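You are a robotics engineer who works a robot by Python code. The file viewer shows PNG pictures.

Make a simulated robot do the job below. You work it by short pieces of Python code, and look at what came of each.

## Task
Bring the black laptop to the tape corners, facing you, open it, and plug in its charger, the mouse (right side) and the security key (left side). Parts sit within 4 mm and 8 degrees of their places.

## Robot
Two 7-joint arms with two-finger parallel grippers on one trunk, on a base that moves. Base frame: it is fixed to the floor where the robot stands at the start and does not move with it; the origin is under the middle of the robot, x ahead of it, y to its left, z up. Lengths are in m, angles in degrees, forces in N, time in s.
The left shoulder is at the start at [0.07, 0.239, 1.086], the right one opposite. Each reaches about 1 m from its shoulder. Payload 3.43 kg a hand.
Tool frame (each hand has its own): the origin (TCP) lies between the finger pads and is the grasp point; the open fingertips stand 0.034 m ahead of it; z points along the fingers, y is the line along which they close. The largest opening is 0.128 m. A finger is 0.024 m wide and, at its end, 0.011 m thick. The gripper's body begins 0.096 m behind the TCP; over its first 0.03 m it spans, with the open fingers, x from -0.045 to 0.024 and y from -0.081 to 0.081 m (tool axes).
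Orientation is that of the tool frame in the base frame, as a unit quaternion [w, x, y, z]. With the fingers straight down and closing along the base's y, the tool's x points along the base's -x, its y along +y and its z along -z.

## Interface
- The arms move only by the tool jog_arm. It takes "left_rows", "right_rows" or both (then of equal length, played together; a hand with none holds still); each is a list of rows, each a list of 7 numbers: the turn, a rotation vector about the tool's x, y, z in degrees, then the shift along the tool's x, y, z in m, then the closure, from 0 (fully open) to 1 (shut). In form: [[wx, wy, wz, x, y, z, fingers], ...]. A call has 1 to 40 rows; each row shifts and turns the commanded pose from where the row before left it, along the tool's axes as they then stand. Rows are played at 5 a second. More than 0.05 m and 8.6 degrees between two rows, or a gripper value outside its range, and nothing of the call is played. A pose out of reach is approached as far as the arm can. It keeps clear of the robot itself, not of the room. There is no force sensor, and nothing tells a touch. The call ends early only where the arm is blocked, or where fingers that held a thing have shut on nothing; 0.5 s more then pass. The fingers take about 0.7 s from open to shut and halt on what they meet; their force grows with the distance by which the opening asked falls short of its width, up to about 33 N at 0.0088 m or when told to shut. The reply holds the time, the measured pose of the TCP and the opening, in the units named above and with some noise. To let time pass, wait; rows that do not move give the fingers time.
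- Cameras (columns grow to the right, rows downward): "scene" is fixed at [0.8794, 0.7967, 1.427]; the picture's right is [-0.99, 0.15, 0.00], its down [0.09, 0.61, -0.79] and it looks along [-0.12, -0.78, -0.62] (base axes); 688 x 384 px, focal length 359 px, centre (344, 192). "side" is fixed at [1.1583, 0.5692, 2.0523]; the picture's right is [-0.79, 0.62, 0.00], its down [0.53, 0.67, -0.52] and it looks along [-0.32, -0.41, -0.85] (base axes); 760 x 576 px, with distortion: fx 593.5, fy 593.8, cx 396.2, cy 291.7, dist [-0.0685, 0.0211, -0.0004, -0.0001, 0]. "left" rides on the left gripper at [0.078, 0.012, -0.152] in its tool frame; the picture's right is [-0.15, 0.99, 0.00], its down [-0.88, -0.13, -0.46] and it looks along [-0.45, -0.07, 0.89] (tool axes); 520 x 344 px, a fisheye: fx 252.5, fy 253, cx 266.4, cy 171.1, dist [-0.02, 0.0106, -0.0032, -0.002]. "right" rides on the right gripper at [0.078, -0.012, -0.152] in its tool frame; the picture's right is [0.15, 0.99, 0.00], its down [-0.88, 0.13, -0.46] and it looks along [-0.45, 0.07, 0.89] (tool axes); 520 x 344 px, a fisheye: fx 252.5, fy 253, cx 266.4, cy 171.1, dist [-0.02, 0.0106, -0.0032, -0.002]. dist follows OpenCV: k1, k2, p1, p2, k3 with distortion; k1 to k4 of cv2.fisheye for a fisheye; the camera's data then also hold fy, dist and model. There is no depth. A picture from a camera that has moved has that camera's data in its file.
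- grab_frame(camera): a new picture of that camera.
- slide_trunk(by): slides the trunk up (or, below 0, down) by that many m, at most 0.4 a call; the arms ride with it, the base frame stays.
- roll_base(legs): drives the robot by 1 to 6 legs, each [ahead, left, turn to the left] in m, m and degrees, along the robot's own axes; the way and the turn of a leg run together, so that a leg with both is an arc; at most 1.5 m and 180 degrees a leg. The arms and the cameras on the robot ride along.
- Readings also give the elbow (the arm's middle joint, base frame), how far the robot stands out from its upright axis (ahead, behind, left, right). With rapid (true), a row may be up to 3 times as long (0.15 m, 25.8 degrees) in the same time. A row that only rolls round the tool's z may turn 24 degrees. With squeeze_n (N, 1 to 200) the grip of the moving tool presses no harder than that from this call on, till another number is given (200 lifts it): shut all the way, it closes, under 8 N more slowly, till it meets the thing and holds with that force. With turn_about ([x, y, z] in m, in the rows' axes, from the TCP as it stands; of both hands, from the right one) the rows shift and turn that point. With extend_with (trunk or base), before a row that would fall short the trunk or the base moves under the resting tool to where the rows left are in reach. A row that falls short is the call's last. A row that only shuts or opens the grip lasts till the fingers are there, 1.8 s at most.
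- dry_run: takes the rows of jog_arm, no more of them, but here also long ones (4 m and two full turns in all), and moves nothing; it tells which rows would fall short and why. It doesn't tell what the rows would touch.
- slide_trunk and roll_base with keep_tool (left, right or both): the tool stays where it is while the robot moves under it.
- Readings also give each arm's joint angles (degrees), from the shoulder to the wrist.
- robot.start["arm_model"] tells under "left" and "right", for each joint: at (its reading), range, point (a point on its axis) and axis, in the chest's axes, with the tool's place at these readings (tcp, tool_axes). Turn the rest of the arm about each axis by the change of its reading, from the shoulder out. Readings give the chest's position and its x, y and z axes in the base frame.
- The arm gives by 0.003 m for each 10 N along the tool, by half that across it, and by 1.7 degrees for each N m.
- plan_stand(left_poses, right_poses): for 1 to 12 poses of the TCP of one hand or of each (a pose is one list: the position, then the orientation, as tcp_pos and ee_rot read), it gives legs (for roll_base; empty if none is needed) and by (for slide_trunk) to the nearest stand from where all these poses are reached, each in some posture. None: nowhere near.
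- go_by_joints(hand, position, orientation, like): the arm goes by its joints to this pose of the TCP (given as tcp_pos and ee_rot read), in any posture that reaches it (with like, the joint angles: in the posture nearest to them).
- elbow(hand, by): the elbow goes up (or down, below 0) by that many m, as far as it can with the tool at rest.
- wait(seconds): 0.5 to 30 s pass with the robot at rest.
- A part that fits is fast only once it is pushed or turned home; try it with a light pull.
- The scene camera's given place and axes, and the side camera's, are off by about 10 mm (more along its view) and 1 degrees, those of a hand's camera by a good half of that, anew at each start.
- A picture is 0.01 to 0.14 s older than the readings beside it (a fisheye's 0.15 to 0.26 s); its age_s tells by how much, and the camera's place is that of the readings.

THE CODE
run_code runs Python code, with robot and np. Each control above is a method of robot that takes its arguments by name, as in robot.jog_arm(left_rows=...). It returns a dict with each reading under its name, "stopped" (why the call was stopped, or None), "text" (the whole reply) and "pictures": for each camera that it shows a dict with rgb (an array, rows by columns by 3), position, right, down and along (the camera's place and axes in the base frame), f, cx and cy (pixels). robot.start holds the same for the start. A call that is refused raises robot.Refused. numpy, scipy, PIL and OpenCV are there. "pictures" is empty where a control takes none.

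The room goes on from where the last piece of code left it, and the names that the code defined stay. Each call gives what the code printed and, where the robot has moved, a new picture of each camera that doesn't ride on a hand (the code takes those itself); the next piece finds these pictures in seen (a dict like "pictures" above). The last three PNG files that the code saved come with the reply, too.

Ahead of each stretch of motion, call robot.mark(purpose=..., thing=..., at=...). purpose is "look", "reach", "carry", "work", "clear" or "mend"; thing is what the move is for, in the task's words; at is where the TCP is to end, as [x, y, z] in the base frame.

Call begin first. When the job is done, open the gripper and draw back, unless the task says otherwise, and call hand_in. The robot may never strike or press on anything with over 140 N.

Request:
begin()

```text
The code runs in /workdir/runs/start0.
time_s: 0.0
left_tcp_pos: [0.5228, -0.0051, 0.9903]
left_ee_rot: [-0.001, 0.0, 1.0, 0.0]
left_opening: 0.1281
left_joint angles: [96.1, 15.1, -75.2, 103.7, -80.3, 104.4, -89.5]
left_elbow: [0.4874, 0.3221, 1.1404]
right_tcp_pos: [0.2849, -0.6366, 0.9808]
right_ee_rot: [-0.001, 0.0, 1.0, 0.0]
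right_opening: 0.1279
right_joint angles: [110.9, 10.4, 81.7, 115.8, -110.2, -85.0, -126.8]
right_elbow: [0.4559, -0.3485, 1.2357]
trunk travel left (down, up): [-0.566, 0.374]
robot x, y, heading: [-0.0052, 0.002, 0.1]
stands out: [0.585, 0.299, 0.386, 0.719]
chest position: [0.0045, -0.0016, 1.0848]
chest axes: [[1.0, 0.0, -0.0041], [0.0, 1.0, 0.0013], [0.0041, -0.0013, 1.0]]
at 0 s; pictures: scene, side
```

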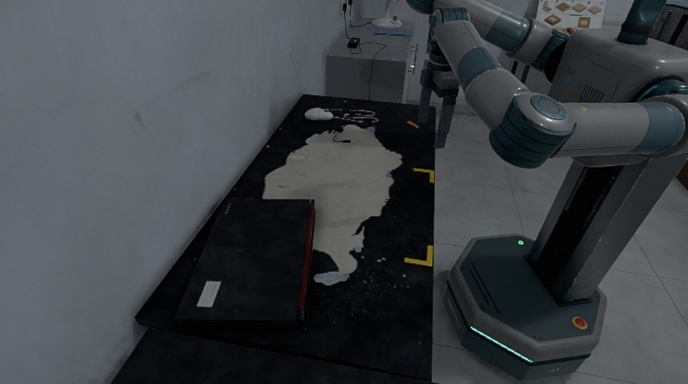

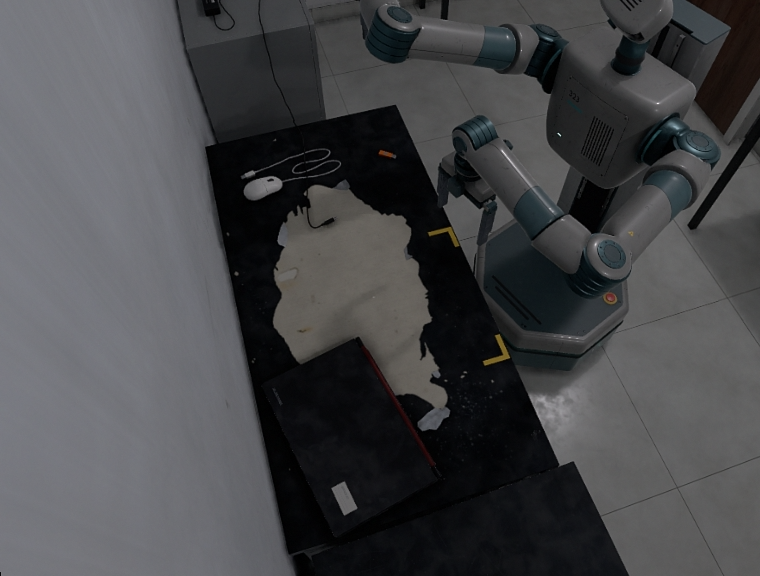

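```python
import cv2, json
from PIL import Image
print({k:v for k,v in robot.start.items() if k not in('pictures',)})
for k,p in robot.start['pictures'].items():
    print(k,{a:b for a,b in p.items() if a!='rgb'})
def enh(im,g=0.55):
    return (255*(np.asarray(im,float)/255)**g).clip(0,255).astype(np.uint8)
def save(im,name,box=None,s=1,g=0.55):
    if box: im=im[box[1]:box[3],box[0]:box[2]]
    im=enh(im,g)
    if s!=1: im=cv2.resize(im,None,fx=s,fy=s,interpolation=cv2.INTER_CUBIC)
    Image.fromarray(im).save(name)
def grab(c,n=1):
    ps=[robot.grab_frame(camera=c)['pictures'][c] for i in range(n)]
    p=dict(ps[-1]); p['rgb']=np.mean([q['rgb'].astype(float) for q in ps],0)
    return p
P0={c:grab(c,8) for c in ['scene','side','left','right']}
save(P0['side']['rgb'],'a.png',(180,80,600,576),2.5)
save(P0['scene']['rgb'],'b.png',(120,60,480,384),3.5)
save(np.hstack([P0['left']['rgb'],P0['right']['rgb']]),'c.png',s=1.5)
for k in ['left','right']:
    print(k,{a:b for a,b in P0[k].items() if a!='rgb'})
```

```text
{'stopped': None, 'text': 'time_s: 0.0\nleft_tcp_pos: [0.5228, -0.0051, 0.9903]\nleft_ee_rot: [-0.001, 0.0, 1.0, 0.0]\nleft_opening: 0.1281\nleft_joint angles: [96.1, 15.1, -75.2, 103.7, -80.3, 104.4, -89.5]\nleft_elbow: [0.4874, 0.3221, 1.1404]\nright_tcp_pos: [0.2849, -0.6366, 0.9808]\nright_ee_rot: [-0.001, 0.0, 1.0, 0.0]\nright_opening: 0.1279\nright_joint angles: [110.9, 10.4, 81.7, 115.8, -110.2, -85.0, -126.8]\nright_elbow: [0.4559, -0.3485, 1.2357]\ntrunk travel left (down, up): [-0.566, 0.374]\nrobot x, y, heading: [-0.0052, 0.002, 0.1]\nstands out: [0.585, 0.299, 0.386, 0.719]\nchest position: [0.0045, -0.0016, 1.0848]\nchest axes: [[1.0, 0.0, -0.0041], [0.0, 1.0, 0.0013], [0.0041, -0.0013, 1.0]]', 'time_s': 0.0, 'left_tcp_pos': [0.5228, -0.0051, 0.9903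], 'left_ee_rot': [-0.001, 0.0, 1.0, 0.0], 'left_opening': 0.1281, 'left_joint angles': [96.1, 15.1, -75.2, 103.7, -80.3, 104.4, -89.5], 'left_elbow': [0.4874, 0.3221, 1.1404], 'right_tcp_pos': [0.2849, -0.6366, 0.9808], 'right_ee_rot': [-0.001, 0.0, 1.0, 0.0], 'right_opening': 0.1279, 'right_joint angles': [110.9, 10.4, 81.7, 115.8, -110.2, -85.0, -126.8], 'right_elbow': [0.4559, -0.3485, 1.2357], 'trunk travel left (down, up)': [-0.566, 0.374], 'robot x, y, heading': [-0.0052, 0.002, 0.1], 'stands out': [0.585, 0.299, 0.386, 0.719], 'chest position': [0.0045, -0.0016, 1.0848], 'chest axes': [[1.0, 0.0, -0.0041], [0.0, 1.0, 0.0013], [0.0041, -0.0013, 1.0]], 'arm_model': {'left': {'at': [96.11, 15.14, -75.18, 103.7, -80.28, 104.4, -89.47], 'range': [[-66.0, 170.0], [-23.0, 147.0], [-147.0, 147.0], [2.0, 144.0], [-164.0, 164.0], [-115.0, 115.0], [-172.0, 172.0]], 'point': [[0.0656, 0.1647, 0.0004], [0.0656, 0.2408, 0.0003], [0.1889, 0.2744, 0.014], [0.4838, 0.3223, 0.0551], [0.5148, 0.2191, 0.0876], [0.5124, -0.0025, 0.1449], [0.5127, -0.0026, 0.0899]], 'axis': [[0.0, -1.0, 0.0013], [-0.1105, 0.0012, 0.9939], [-0.9594, -0.2614, -0.1064], [0.1733, -0.2481, -0.9531], [0.0108, 0.9682, -0.25], [0.9999, -0.0093, 0.0071], [-0.0071, 0.0015, 1.0]], 'slides': [False, False, False, False, False, False, False], 'tcp': [0.514, -0.0028, -0.0911], 'tool_axes': [[-1.0, 0.0, -0.0071], [0.0, 1.0, -0.0015], [0.0071, -0.0015, -1.0]]}, 'right': {'at': [110.85, 10.43, 81.73, 115.78, -110.16, -84.99, -126.85], 'range': [[-66.0, 170.0], [-23.0, 147.0], [-147.0, 147.0], [2.0, 144.0], [-164.0, 164.0], [-115.0, 115.0], [-172.0, 172.0]], 'point': [[0.0656, -0.1619, 0.0008], [0.0656, -0.2381, 0.0009], [0.1835, -0.2613, 0.0464], [0.4515, -0.3472, 0.1549], [0.4112, -0.4523, 0.1566], [0.2747, -0.6349,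 0.136], [0.2751, -0.635, 0.081]], 'axis': [[0.0, -1.0, 0.0013], [0.3598, -0.0012, -0.933], [0.9176, -0.1807, 0.3541], [0.3317, -0.1426, -0.9325], [-0.5963, -0.7977, -0.0901], [-0.8006, 0.5992, -0.0068], [0.0071, -0.0018, -1.0]], 'slides': [False, False, False, False, False, False, False], 'tcp': [0.2764, -0.6353, -0.1], 'tool_axes': [[-1.0, -0.0006, -0.0071], [-0.0006, 1.0, -0.0019], [0.0071, -0.0018, -1.0]]}}}
scene {'position': array([0.8794, 0.7967, 1.427 ]), 'right': array([-0.989 ,  0.1481,  0.    ]), 'down': array([ 0.0915,  0.6109, -0.7864]), 'along': array([-0.1165, -0.7777, -0.6178]), 'f': 359.0, 'cx': 344.0, 'cy': 192.0, 'age_s': 0.047}
right {'position': array([ 0.2069, -0.6482,  1.1335]), 'right': array([-0.1468,  0.9891,  0.0017]), 'down': array([0.8811, 0.13  , 0.4546]), 'along': array([ 0.4495,  0.0683, -0.8906]), 'f': 252.5, 'cx': 266.4, 'cy': 171.1, 'fy': 253.0, 'dist': array([-0.02  ,  0.0106, -0.0032, -0.002 ]), 'model': 'fisheye', 'age_s': 0.171}
left {'position': array([0.4435, 0.0044, 1.1414]), 'right': array([1.456e-01, 9.893e-01, 4.000e-04]), 'down': array([ 0.8817, -0.13  ,  0.4535]), 'along': array([ 0.4487, -0.0658, -0.8913]), 'f': 252.5, 'cx': 266.4, 'cy': 171.1, 'fy': 253.0, 'dist': array([-0.02  ,  0.0106, -0.0032, -0.002 ]), 'model': 'fisheye', 'age_s': 0.207}
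side {'position': array([1.1583, 0.5692, 2.0523]), 'right': array([-0.7874,  0.6164,  0.    ]), 'down': array([ 0.527 ,  0.6733, -0.5186]), 'along': array([-0.3196, -0.4083, -0.855 ]), 'f': 593.5, 'cx': 396.2, 'cy': 291.7, 'fy': 593.8, 'dist': array([-0.0685,  0.0211, -0.0004, -0.0001,  0.    ]), 'model': 'radial', 'age_s': 0.04}
left {'position': array([0.4435, 0.0044, 1.1414]), 'right': array([1.456e-01, 9.893e-01, 4.000e-04]), 'down': array([ 0.8817, -0.13  ,  0.4535]), 'along': array([ 0.4487, -0.0658, -0.8913]), 'f': 252.5, 'cx': 266.4, 'cy': 171.1, 'fy': 253.0, 'dist': array([-0.02  ,  0.0106, -0.0032, -0.002 ]), 'model': 'fisheye', 'age_s': 0.207}
right {'position': array([ 0.2069, -0.6482,  1.1335]), 'right': array([-0.1468,  0.9891,  0.0017]), 'down': array([0.8811, 0.13  , 0.4546]), 'along': array([ 0.4495,  0.0683, -0.8906]), 'f': 252.5, 'cx': 266.4, 'cy': 171.1, 'fy': 253.0, 'dist': array([-0.02  ,  0.0106, -0.0032, -0.002 ]), 'model': 'fisheye', 'age_s': 0.171}
at 0 s; pictures: a.png, b.png, c.png
```

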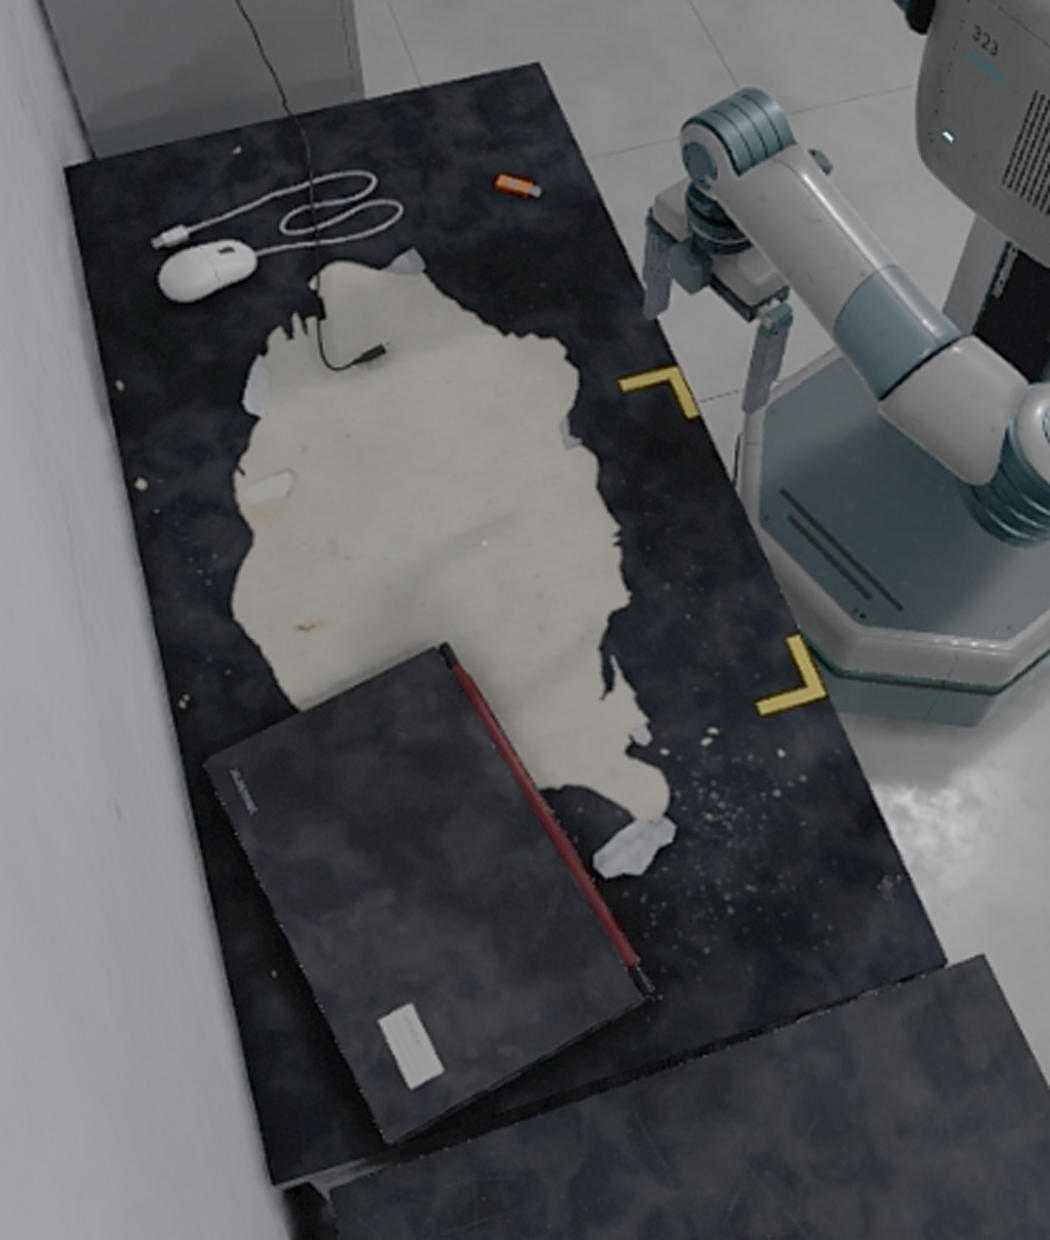

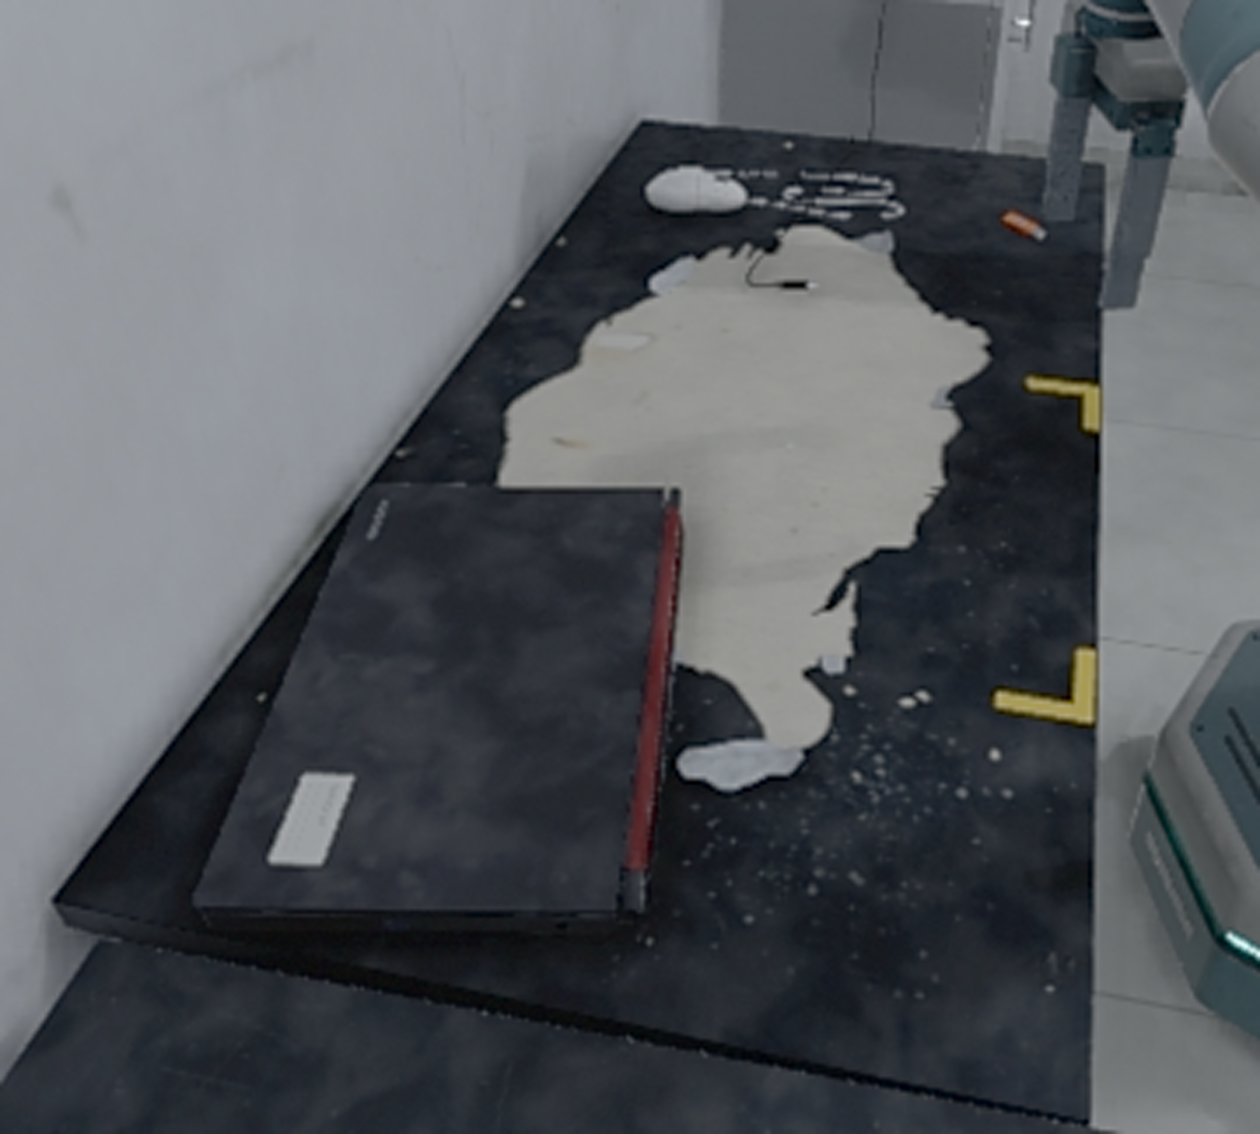

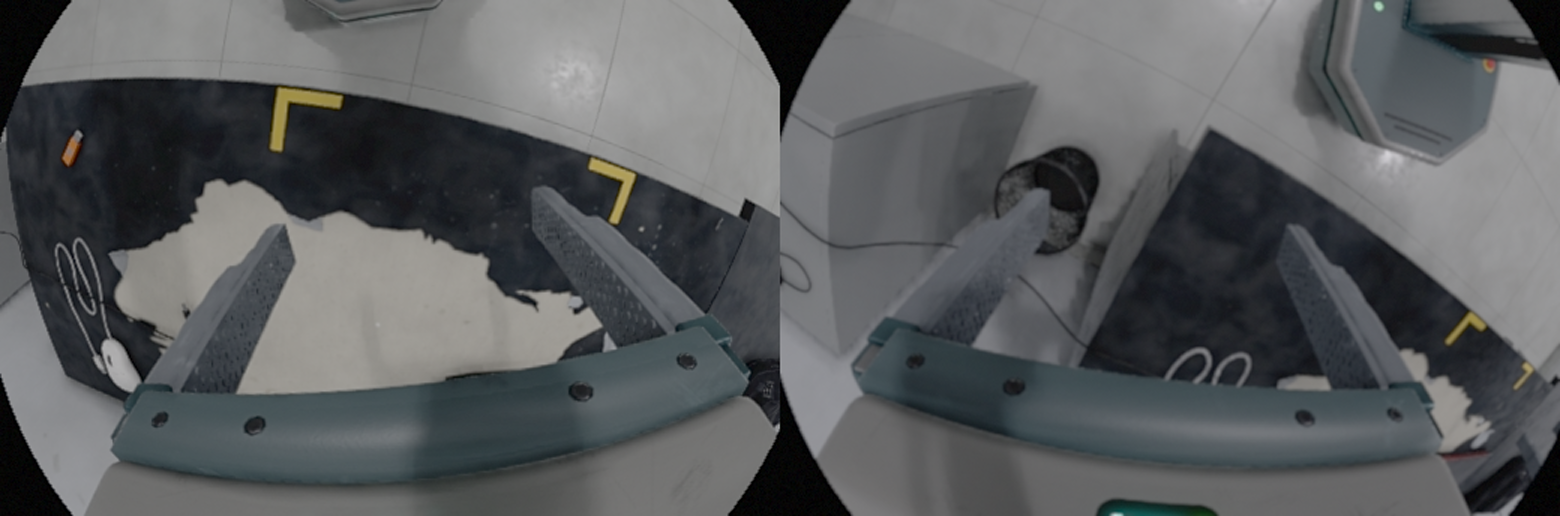

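```python
from scipy.spatial.transform import Rotation as Rot
from scipy.optimize import least_squares
np.set_printoptions(precision=4,suppress=True,linewidth=150)
def camR(p):
    R=np.array([p['right'],p['down'],p['along']],float).T
    u,s,vt=np.linalg.svd(R); return u@vt
def camK(p): return np.array([[p['f'],0,p['cx']],[0,p.get('fy',p['f']),p['cy']],[0,0,1.]])
def proj(p,X):
    X=np.atleast_2d(np.asarray(X,float)); c=(X-p['position'])@camR(p)
    m=p.get('model'); fx=p['f']; fy=p.get('fy',fx)
    if m=='fisheye':
        r=np.hypot(c[:,0],c[:,1])+1e-12; th=np.arctan2(r,c[:,2]); k=p['dist']
        td=th*(1+k[0]*th**2+k[1]*th**4+k[2]*th**6+k[3]*th**8)
        x=c[:,0]/r*td;y=c[:,1]/r*td
    else:
        x=c[:,0]/c[:,2];y=c[:,1]/c[:,2]
        if m=='radial':
            k1,k2,p1,p2,k3=p['dist']; r2=x*x+y*y; d=1+k1*r2+k2*r2**2+k3*r2**3
            x,y=x*d+2*p1*x*y+p2*(r2+2*x*x), y*d+p1*(r2+2*y*y)+2*p2*x*y
    return np.stack([fx*x+p['cx'],fy*y+p['cy']],1)
def ray(p,uv):
    uv=np.asarray(uv,float).reshape(-1,1,2); m=p.get('model')
    if m=='fisheye': n=cv2.fisheye.undistortPoints(uv,camK(p),np.asarray(p['dist'],float))
    else: n=cv2.undistortPoints(uv,camK(p),np.asarray(p.get('dist',np.zeros(5)),float))
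    n=n.reshape(-1,2); d=np.c_[n,np.ones(len(n))]@camR(p).T
    return d/np.linalg.norm(d,axis=1)[:,None]
def onz(p,uv,z):
    d=ray(p,uv); t=(z-p['position'][2])/d[:,2]
    return p['position']+d*t[:,None]
def tri(obs):
    A=np.zeros((3,3));b=np.zeros(3)
    for p,uv in obs:
        d=ray(p,uv)[0];M=np.eye(3)-np.outer(d,d);A+=M;b+=M@p['position']
    X=np.linalg.solve(A,b)
    return X,[np.round(proj(p,X)[0]-uv,1) for p,uv in obs]
def crop(p,c,h=20,s=10,g=0.55,pts=None,tick=5):
    im=p['rgb'] if isinstance(p,dict) else p
    hx,hy=(h,h) if np.isscalar(h) else h
    x0=int(round(c[0]))-hx;y0=int(round(c[1]))-hy
    M=np.array([[s,0,-x0*s],[0,s,-y0*s]],float)
    o=cv2.warpAffine(enh(im,g),M,(2*hx*s,2*hy*s),flags=cv2.INTER_CUBIC)
    for x in range(x0,x0+2*hx):
        if x%tick==0:
            cv2.line(o,((x-x0)*s,0),((x-x0)*s,6),(0,255,0),1)
            if x%(2*tick)==0: cv2.putText(o,str(x),((x-x0)*s-12,18),0,0.4,(0,255,0),1)
    for y in range(y0,y0+2*hy):
        if y%tick==0:
            cv2.line(o,(0,(y-y0)*s),(6,(y-y0)*s),(0,255,0),1)
            if y%(2*tick)==0: cv2.putText(o,str(y),(8,(y-y0)*s+4),0,0.4,(0,255,0),1)
    for x in range(x0,x0+2*hx):
        for y in range(y0,y0+2*hy):
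            if x%(2*tick)==0 and y%(2*tick)==0: cv2.circle(o,((x-x0)*s,(y-y0)*s),1,(0,255,0),-1)
    if pts is not None:
        for q in pts: cv2.drawMarker(o,(int(round((q[0]-x0)*s)),int(round((q[1]-y0)*s))),(255,0,0),0,9,1)
    return o
def sheet(ims,name,n=4):
    H=max(i.shape[0] for i in ims);W=max(i.shape[1] for i in ims)
    r=(len(ims)+n-1)//n; n=min(n,len(ims))
    o=np.zeros((r*(H+4),n*(W+4),3),np.uint8)+255
    for k,i in enumerate(ims):
        y=(k//n)*(H+4);x=(k%n)*(W+4);o[y:y+i.shape[0],x:x+i.shape[1]]=i
    Image.fromarray(o).save(name)
def ortho(p,z,xr,yr,res=0.001,g=0.55):
    # top view: up = +x, left = +y
    xs=np.arange(xr[1],xr[0],-res);ys=np.arange(yr[1],yr[0],-res)
    X,Y=np.meshgrid(xs,ys,indexing='ij')
    uv=proj(p,np.c_[X.ravel(),Y.ravel(),np.full(X.size,z)]).reshape(len(xs),len(ys),2).astype(np.float32)
    return cv2.remap(enh(p['rgb'],g),uv[...,0],uv[...,1],cv2.INTER_CUBIC)
S,C,L,Rr=P0['side'],P0['scene'],P0['left'],P0['right']
sa=lambda x,y:(180+(x+.5)/2.5-.5,80+(y+.5)/2.5-.5)
sb=lambda x,y:(120+(x+.5)/3.5-.5,60+(y+.5)/3.5-.5)
sc=lambda x,y:((x+.5)/1.5-.5,(y+.5)/1.5-.5)
print('tapeR',tri([(S,sa(677,366)),(C,sb(1100,384)),(L,sc(277,87))]))
print('tapeL',tri([(S,sa(827,696)),(C,sb(1094,724)),(L,sc(636,174))]))
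print('key',tri([(S,sa(514,184)),(C,sb(1020,223)),(L,sc(72,152))]))
for a,b in [((205,765),(366,485)),((437,648),(665,490)),((645,998),(620,912)),((390,1140),(195,905)),((66,169),(641,121)),((540,63),(1103,166)),((273,1185),(54,900)),((946,962),(1089,1120))]:
    print(tri([(S,sa(*a)),(C,sb(*b))]))
```

```text
tapeR (array([ 0.4319, -0.1232,  0.7552]), [array([-1.3,  1.2]), array([ 3.1, -0. ]), array([-1.3,  3.4])])
tapeL (array([0.5757, 0.2681, 0.755 ]), [array([-0.4,  1.6]), array([ 4.3, -0.4]), array([-2.2,  3.6])])
key (array([ 0.4137, -0.4446,  0.7594]), [array([-2.1,  2.2]), array([ 2.3, -0.5]), array([-0.8,  0.8])])
(array([ 1.0881, -0.017 ,  0.8012]), [array([-1.2,  2.3]), array([ 1.8, -1.1])])
(array([0.8528, 0.0123, 0.7919]), [array([-1.7,  2.5]), array([ 2.3, -1.3])])
(array([0.9072, 0.3855, 0.7941]), [array([-1.1,  2.6]), array([ 2.4, -1.9])])
(array([1.1409, 0.3494, 0.8013]), [array([-0.8,  3.4]), array([ 3. , -2.4])])
(array([ 0.8242, -0.7956,  0.7629]), [array([-2.1,  2.6]), array([ 1.9, -1. ])])
(array([ 0.256 , -0.6001,  0.75  ]), [array([-2.7,  2.3]), array([ 2.5, -1.1])])
(array([1.2345, 0.3153, 0.775 ]), [array([-0.7,  3.2]), array([ 2.8, -2.2])])
(array([0.6726, 0.5186, 0.7546]), [array([-1.5,  2.1]), array([ 2.7, -1.5])])
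at 0 s; pictures: none, as the robot has not moved
```

```python
def adj(p,v):
    q=dict(p);R=Rot.from_rotvec(np.radians(v[3:6])).as_matrix()@camR(p)
    q['position']=p['position']+v[:3];q['right'],q['down'],q['along']=R.T;return q
feats={
'tapeR':{'S':sa(677,366),'C':sb(1100,384),'L':sc(277,87),'R':sc(1475-780,311)},
'tapeL':{'S':sa(827,696),'C':sb(1094,724),'L':sc(636,174)},
'tFR':{'S':sa(540,63),'C':sb(1103,166),'R':sc(1210-780,127)},
'tBR':{'S':sa(66,169),'C':sb(641,121),'L':sc(65,375)},
'tBL':{'S':sa(273,1185),'C':sb(54,900)},
'tFL':{'S':sa(946,962),'C':sb(1089,1120),'L':sc(741,218)},
}
cams={'S':S,'C':C,'L':L,'R':Rr}
ims=[]
for n,f in feats.items():
    for c,uv in f.items():
        o=crop(cams[c],uv,16,8,pts=[uv]);cv2.putText(o,n+c,(80,250),0,0.6,(0,255,255),1);ims.append(o)
sheet(ims,'a.png',6)
sheet([ortho(c,0.755,(0.15,1.3),(-0.9,0.6),0.0016) for c in (S,C,L,Rr)],'b.png',2)
```

```text
at 0 s; pictures: a.png, b.png
```

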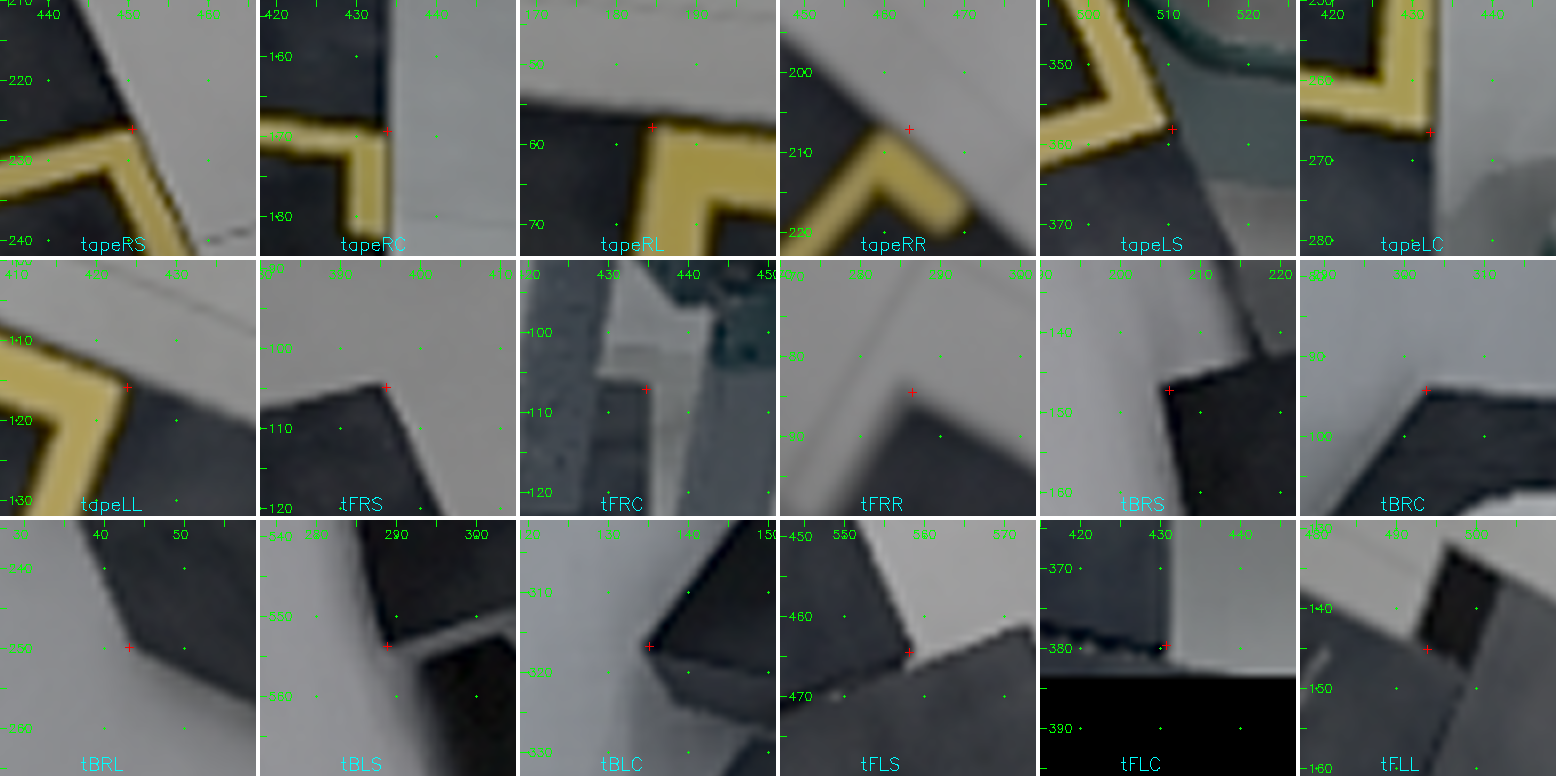

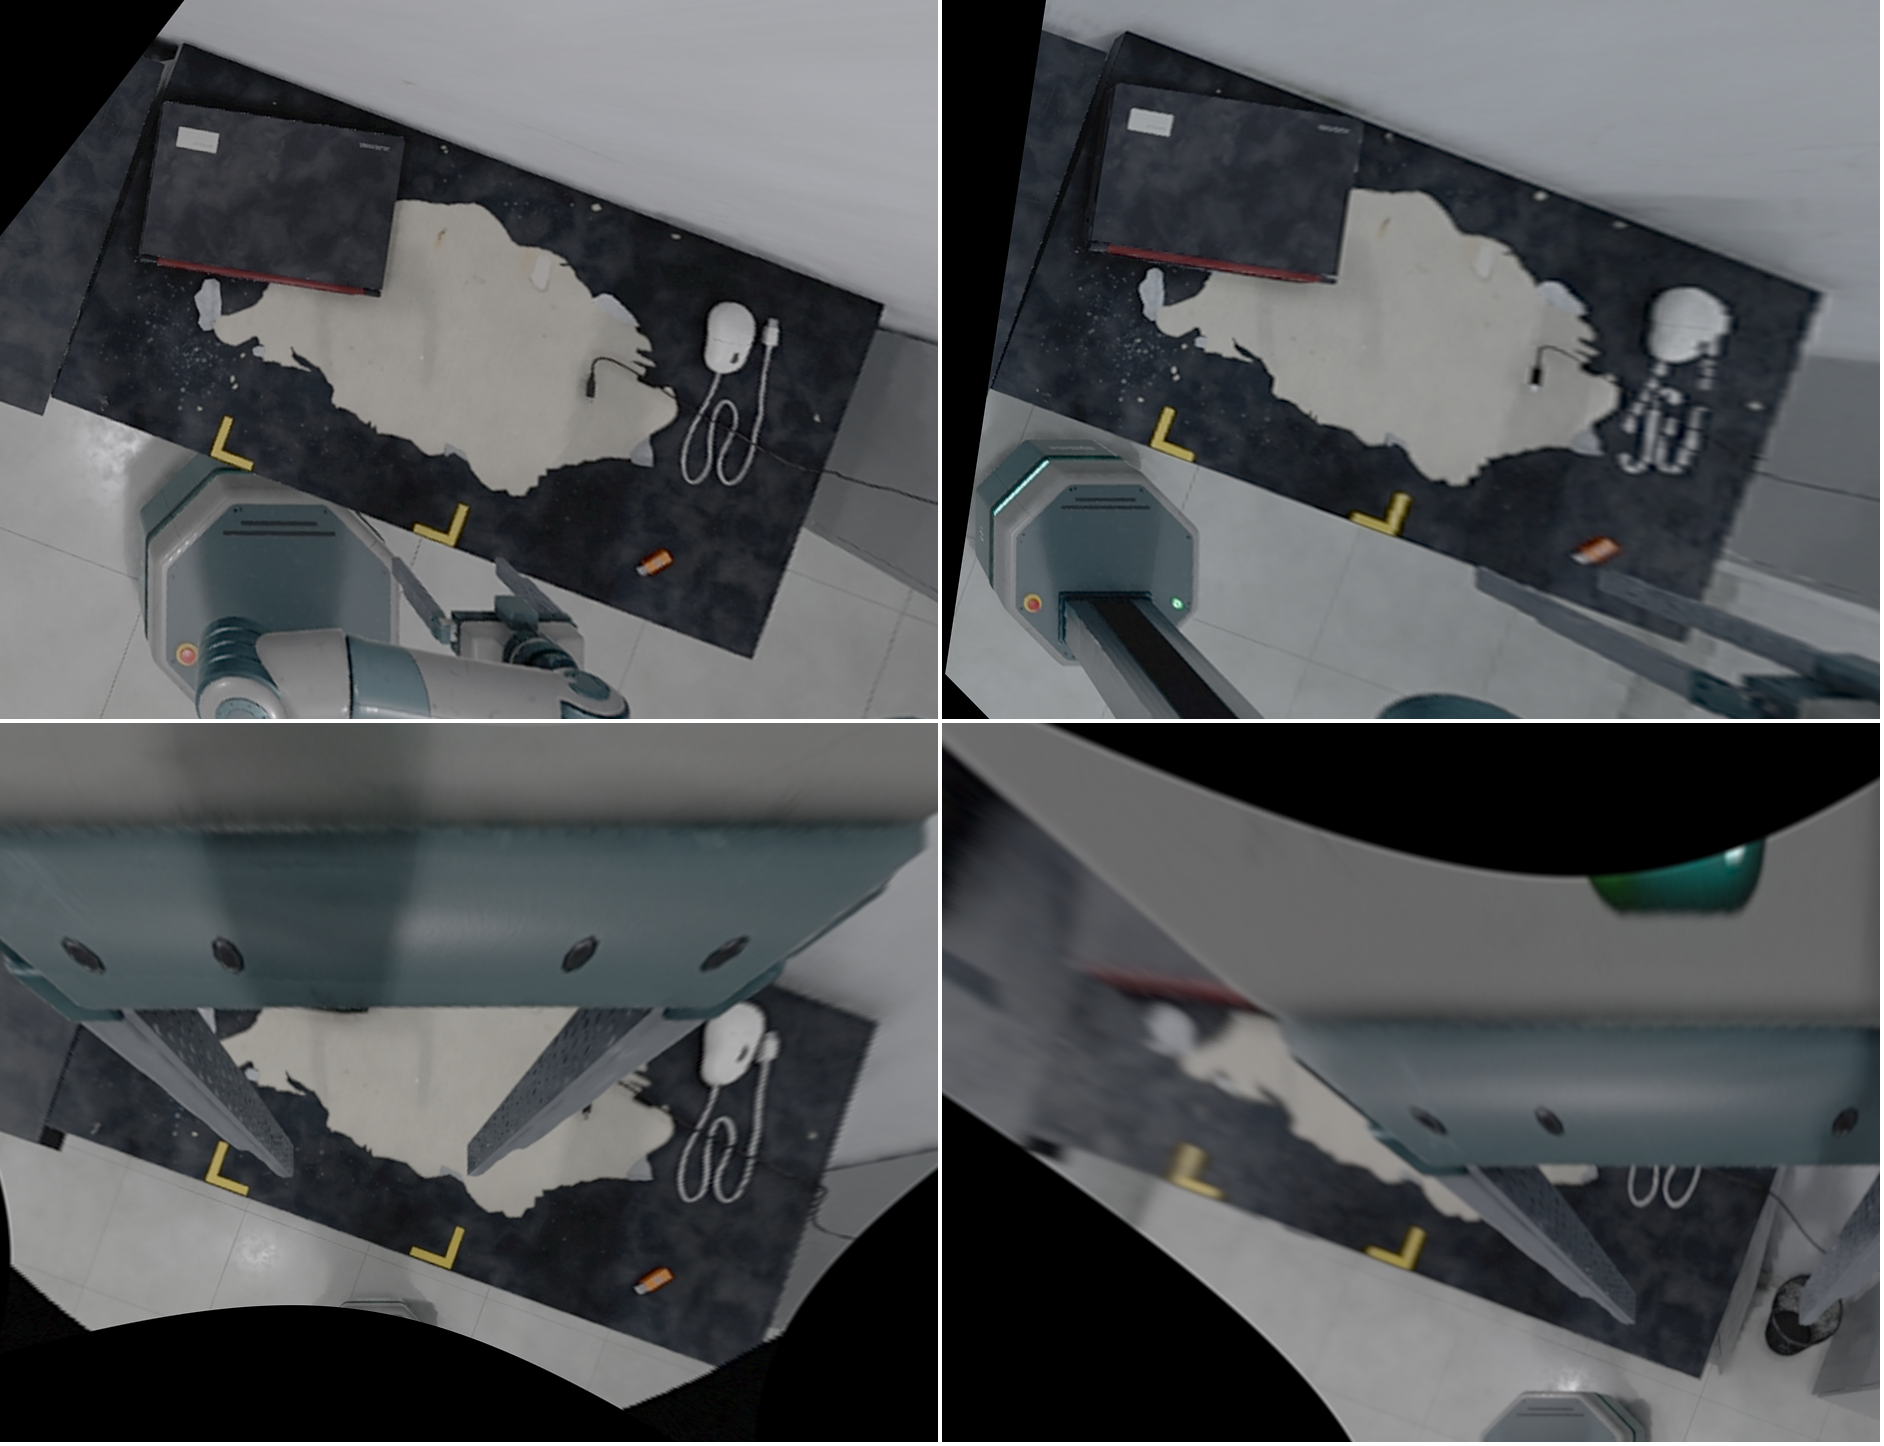

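```python
feats={
'tapeR':{'S':(449.8,225.7),'C':(433.5,169.2),'L':(184,57.4),'R':(460,206)},
'tapeL':{'S':(509.8,358),'C':(432.1,266.3),'L':(423.7,115.8)},
'tFR':{'S':(395,104.4),'C':(435.2,106.2),'R':(285.7,85)},
'tBR':{'S':(204.7,146.6),'C':(302.6,93.9),'L':(43.4,250)},
'tBL':{'S':(288.7,553.8),'C':(134,316.8)},
'tFL':{'S':(558.5,464.5),'C':(431,380.3)},
}
def gray(p): return np.asarray(p['rgb'],np.float32).mean(2)
def patch(p,X,h,res,z=None):
    a=np.arange(-h,h+1)*res
    U,V=np.meshgrid(a,a,indexing='ij')
    uv=proj(p,np.c_[X[0]+U.ravel(),X[1]+V.ravel(),np.full(U.size,X[2])]).reshape(len(a),len(a),2).astype(np.float32)
    if '_g' not in p: p['_g']=(gray(p)/255)**0.6
    return cv2.remap(p['_g'],uv[...,0],uv[...,1],cv2.INTER_CUBIC)
def match(pref,p,X,h=22,sr=22,res=0.001,blur=1.2):
    a=cv2.GaussianBlur(patch(pref,X,h,res),(0,0),blur);b=cv2.GaussianBlur(patch(p,X,h+sr,res),(0,0),blur)
    m=cv2.matchTemplate(b,a,cv2.TM_CCOEFF_NORMED);i,j=np.unravel_index(m.argmax(),m.shape)
    if min(i,j)==0 or max(i,j)==m.shape[0]-1: return None,0
    di=(m[i-1,j]-m[i+1,j])/(2*(m[i-1,j]-2*m[i,j]+m[i+1,j])-1e-9);dj=(m[i,j-1]-m[i,j+1])/(2*(m[i,j-1]-2*m[i,j]+m[i,j+1])-1e-9)
    return proj(p,np.array(X)+[(i+di-sr)*res,(j+dj-sr)*res,0])[0],m[i,j]
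op=[(228,420),(216,450),(248,465),(418,528),(452,541),(464,508),(208,285),(210,325),(222,340),(258,351),(297,355),(330,390),(335,405),(382,432),(415,450),(450,452),(470,470),(515,492),(540,470),(650,462),(675,408),(640,350),(605,298),(596,207),(444,148),(676,236),(478,205),(440,237),(541,285),(510,240),(816,417),(234,383),(262,297),(560,255),(638,325)]
TP=[np.array([1.3-y*0.0016,0.6-x*0.0016,0.755]) for x,y in op]
for k,X in enumerate(TP):
    f={'S':proj(S,X)[0]};s=''
    for c in 'CLR':
        uv,m=match(S,cams[c],X,sr=28)
        if m>0.93: f[c]=uv; s+=f' {c}{m:.2f} {np.round((onz(cams[c],uv,0.755)[0]-X)[:2]*1000)}'
    print(k,op[k],s)
    if len(f)>1: feats[f'p{k}']=f
ims=[]
st=robot.start
def pose(r,h):
    q=r[h+'_ee_rot'];return np.array(r[h+'_tcp_pos'],float),Rot.from_quat([q[1],q[2],q[3],q[0]]).as_matrix()
for h,cs in (('left','LSC'),('right','R')):
    t,R=pose(st,h)
    for c in cs:
        for sg in(1,-1):
            pts=proj(cams[c],[t+R@np.array([x,sg*y,0.034]) for x in(-.012,.012) for y in(.064,.075)])
            o=crop(cams[c],pts.mean(0),24,8,pts=pts);cv2.putText(o,h+c+str(sg),(80,370),0,0.6,(0,255,255),1);ims.append(o)
sheet(ims,'a.png',4)
```

```text
0 (228, 420)  C0.97 [15.  1.]
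1 (216, 450) 
2 (248, 465) 
3 (418, 528)  C0.99 [18.  5.] L0.98 [-0.  6.] R0.98 [  0. -20.]
4 (452, 541)  C0.97 [18.  3.] L0.98 [0. 5.] R0.96 [ -0. -21.]
5 (464, 508)  C0.95 [18.  4.] L0.99 [1. 6.]
6 (208, 285)  C0.98 [16. -3.]
7 (210, 325) 
8 (222, 340)  C1.00 [14.  1.]
9 (258, 351)  C0.99 [14.  0.] L0.95 [-2.  9.]
10 (297, 355)  C0.99 [15.  0.] L1.00 [-2.  8.]
11 (330, 390)  C1.00 [15.  2.] L1.00 [-1.  8.]
12 (335, 405)  C1.00 [15.  2.] L1.00 [-1.  8.]
13 (382, 432)  C0.99 [15.  3.] L1.00 [-0.  7.] R0.98 [ -9. -27.]
14 (415, 450)  C1.00 [15.  2.] L1.00 [0. 6.] R0.99 [ -8. -25.]
15 (450, 452)  C0.99 [16.  1.] L0.99 [2. 6.] R0.94 [ -8. -17.]
16 (470, 470)  C0.99 [17.  5.] L1.00 [3. 7.] R0.99 [ -3. -19.]
17 (515, 492)  C0.99 [16.  4.] L1.00 [2. 6.] R0.95 [ -5. -18.]
18 (540, 470)  C0.99 [17.  2.] L1.00 [3. 6.]
19 (650, 462)  C0.96 [17. -7.] L0.98 [13.  3.]
20 (675, 408)  C0.97 [20.  0.] L0.99 [7. 6.]
21 (640, 350)  C0.97 [18. -0.]
22 (605, 298)  C0.98 [21. -7.]
23 (596, 207) 
24 (444, 148)  C0.96 [17. -3.]
25 (676, 236)  C0.95 [18. -2.]
26 (478, 205)  C0.99 [19. -4.]
27 (440, 237)  C0.96 [17. -3.]
28 (541, 285)  C0.95 [17. -2.]
29 (510, 240)  C0.99 [18. -4.]
30 (816, 417) 
31 (234, 383)  C0.97 [14.  1.]
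32 (262, 297)  C1.00 [15.  1.] L0.99 [-4. 11.]
33 (560, 255)  C0.99 [18. -4.]
34 (638, 325)
at 0 s; pictures: a.png
```

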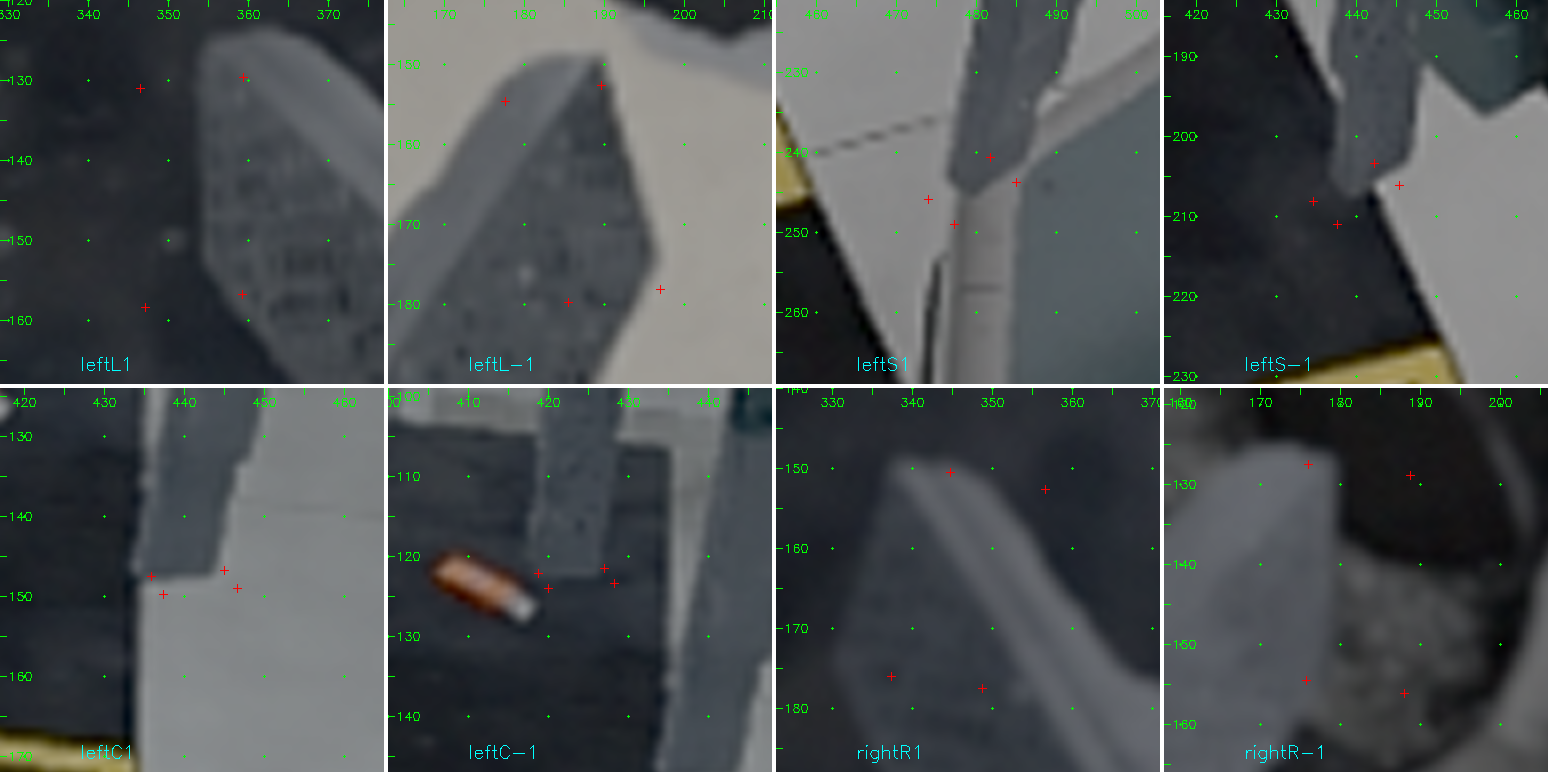

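```python
HN={}
for h,p in (('left',L),('right',Rr)):
    t,R=pose(st,h);HN[h]=(R.T@(p['position']-t),R.T@camR(p));print(h,HN[h])
r0=robot.grab_frame(camera='left');print(r0.keys());print(r0['text'])
def handcam(p,h,v):
    # p: picture with nominal pose; v: correction in camera axes (m, deg)
    q={k:x for k,x in p.items()};R=camR(p)
    q['position']=p['position']+R@v[:3];R2=R@Rot.from_rotvec(np.radians(v[3:6])).as_matrix()
    q['right'],q['down'],q['along']=R2.T;return q
tl,Rl=pose(st,'left');tr,Rr_=pose(st,'right')
anch=[('L',tl+Rl@[.012,.064,.034],(353.7,124.2)),('L',tl+Rl@[-.012,.064,.034],(354.2,152)),('L',tl+Rl@[.012,-.064,.034],(189.7,148.6)),('L',tl+Rl@[-.012,-.064,.034],(196.7,174.8)),
('R',tr+Rr_@[.012,.064,.034],(337,148.7)),('R',tr+Rr_@[-.012,.064,.034],(330.5,174.5)),('R',tr+Rr_@[.012,-.064,.034],(179.7,126)),
('S',tl+Rl@[-.012,.064,.034],(476.2,243.6)),('S',tl+Rl@[-.012,-.064,.034],(436.6,205.8)),
('C',tl+Rl@[0,.066,.034],(438.5,147.6)),('C',tl+Rl@[0,-.066,.034],(422,122.4))]
names=list(feats)
X0=np.array([onz(S,feats[n]['S'],0.755)[0][:2] for n in names])
def unpack(x):
    return {c:handcam(cams[c],None,x[6*i:6*i+6]) for i,c in enumerate('SCLR')},x[24],x[25:].reshape(-1,2)
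def res(x):
    cc,z,X=unpack(x);r=[]
    for c in 'SCLR':
        idx=[i for i,n in enumerate(names) if c in feats[n]]
        r+=list(((proj(cc[c],np.c_[X[idx],np.full(len(idx),z)])-np.array([feats[names[i]][c] for i in idx]))/0.4).ravel())
    for c,P,uv in anch: r+=list((proj(cc[c],P)[0]-uv)/0.7)
    for i,c in enumerate('SCLR'):
        k=1 if c in'SC' else .6
        r+=list(x[6*i:6*i+6]/(np.array([.007,.007,.012,.7,.7,.7])*k))
    return np.array(r)
sol=least_squares(res,np.r_[np.zeros(24),.755,X0.ravel()],loss='soft_l1',x_scale='jac')
cc,ZT,XF=unpack(sol.x);print(sol.x[:24].reshape(4,6),ZT,np.sqrt(np.mean(sol.fun**2)))
print('sd z',np.sqrt(np.linalg.inv(sol.jac.T@sol.jac)[24,24]))
for c,P,uv in anch: print(c,proj(cc[c],P)[0]-uv)
for n,X in zip(names[:6],XF): print(n,X)
COR={'side':sol.x[0:6],'scene':sol.x[6:12],'left':sol.x[12:18],'right':sol.x[18:24]}
sheet([crop(C,(245,318),(80,22),9,g=0.4),crop(S,(390,505),(80,40),9,g=0.4)],'a.png',1)
sheet([crop(S,(388,154),20,12),crop(L,(48,99),20,12),crop(S,(326,220),20,12),crop(S,(250,176),20,12),crop(C,(345,140),20,12),crop(S,(358,342),20,12,g=.4),crop(C,(312,203),20,12,g=.4),crop(S,(264,386),20,12,g=.4)],'b.png',4)
```

```text
left (array([ 0.0796,  0.0095, -0.1509]), array([[-0.1457, -0.8808, -0.4505],
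       [ 0.9893, -0.13  , -0.0657],
       [-0.0006, -0.4553,  0.8904]]))
right (array([ 0.0783, -0.0116, -0.1525]), array([[ 0.1468, -0.8802, -0.4513],
       [ 0.9892,  0.13  ,  0.0683],
       [-0.0014, -0.4564,  0.8898]]))
dict_keys(['stopped', 'text', 'taken', 'pictures'])
taken
[[-0.0022  0.0016 -0.0059 -0.2756 -0.0778 -0.2104]
 [-0.0001  0.0081  0.0024  0.1166  0.4439 -0.5632]
 [-0.0024  0.003   0.0094 -0.1153 -0.17    0.3935]
 [ 0.0057 -0.0004  0.0019 -0.5449  0.3355  0.134 ]] 0.7486743287861465 0.8812008985349576
sd z 0.0015764601278891479
L [-0.1597  0.0907]
L [-0.106   0.9184]
L [-0.0473 -0.6575]
L [ 0.8583 -0.0422]
R [ 0.3892 -0.4742]
R [-0.3987 -0.541 ]
R [-0.0009  1.068 ]
S [-0.6155 -0.7809]
S [2.8619 2.158 ]
C [-0.0262 -1.628 ]
C [-0.1299 -0.4795]
tapeR [ 0.4327 -0.1243]
tapeL [0.5781 0.2681]
tFR [ 0.2552 -0.6024]
tBR [ 0.8249 -0.8127]
tBL [1.2406 0.3128]
tFL [0.6701 0.524 ]
at 0 s; pictures: a.png, b.png
```

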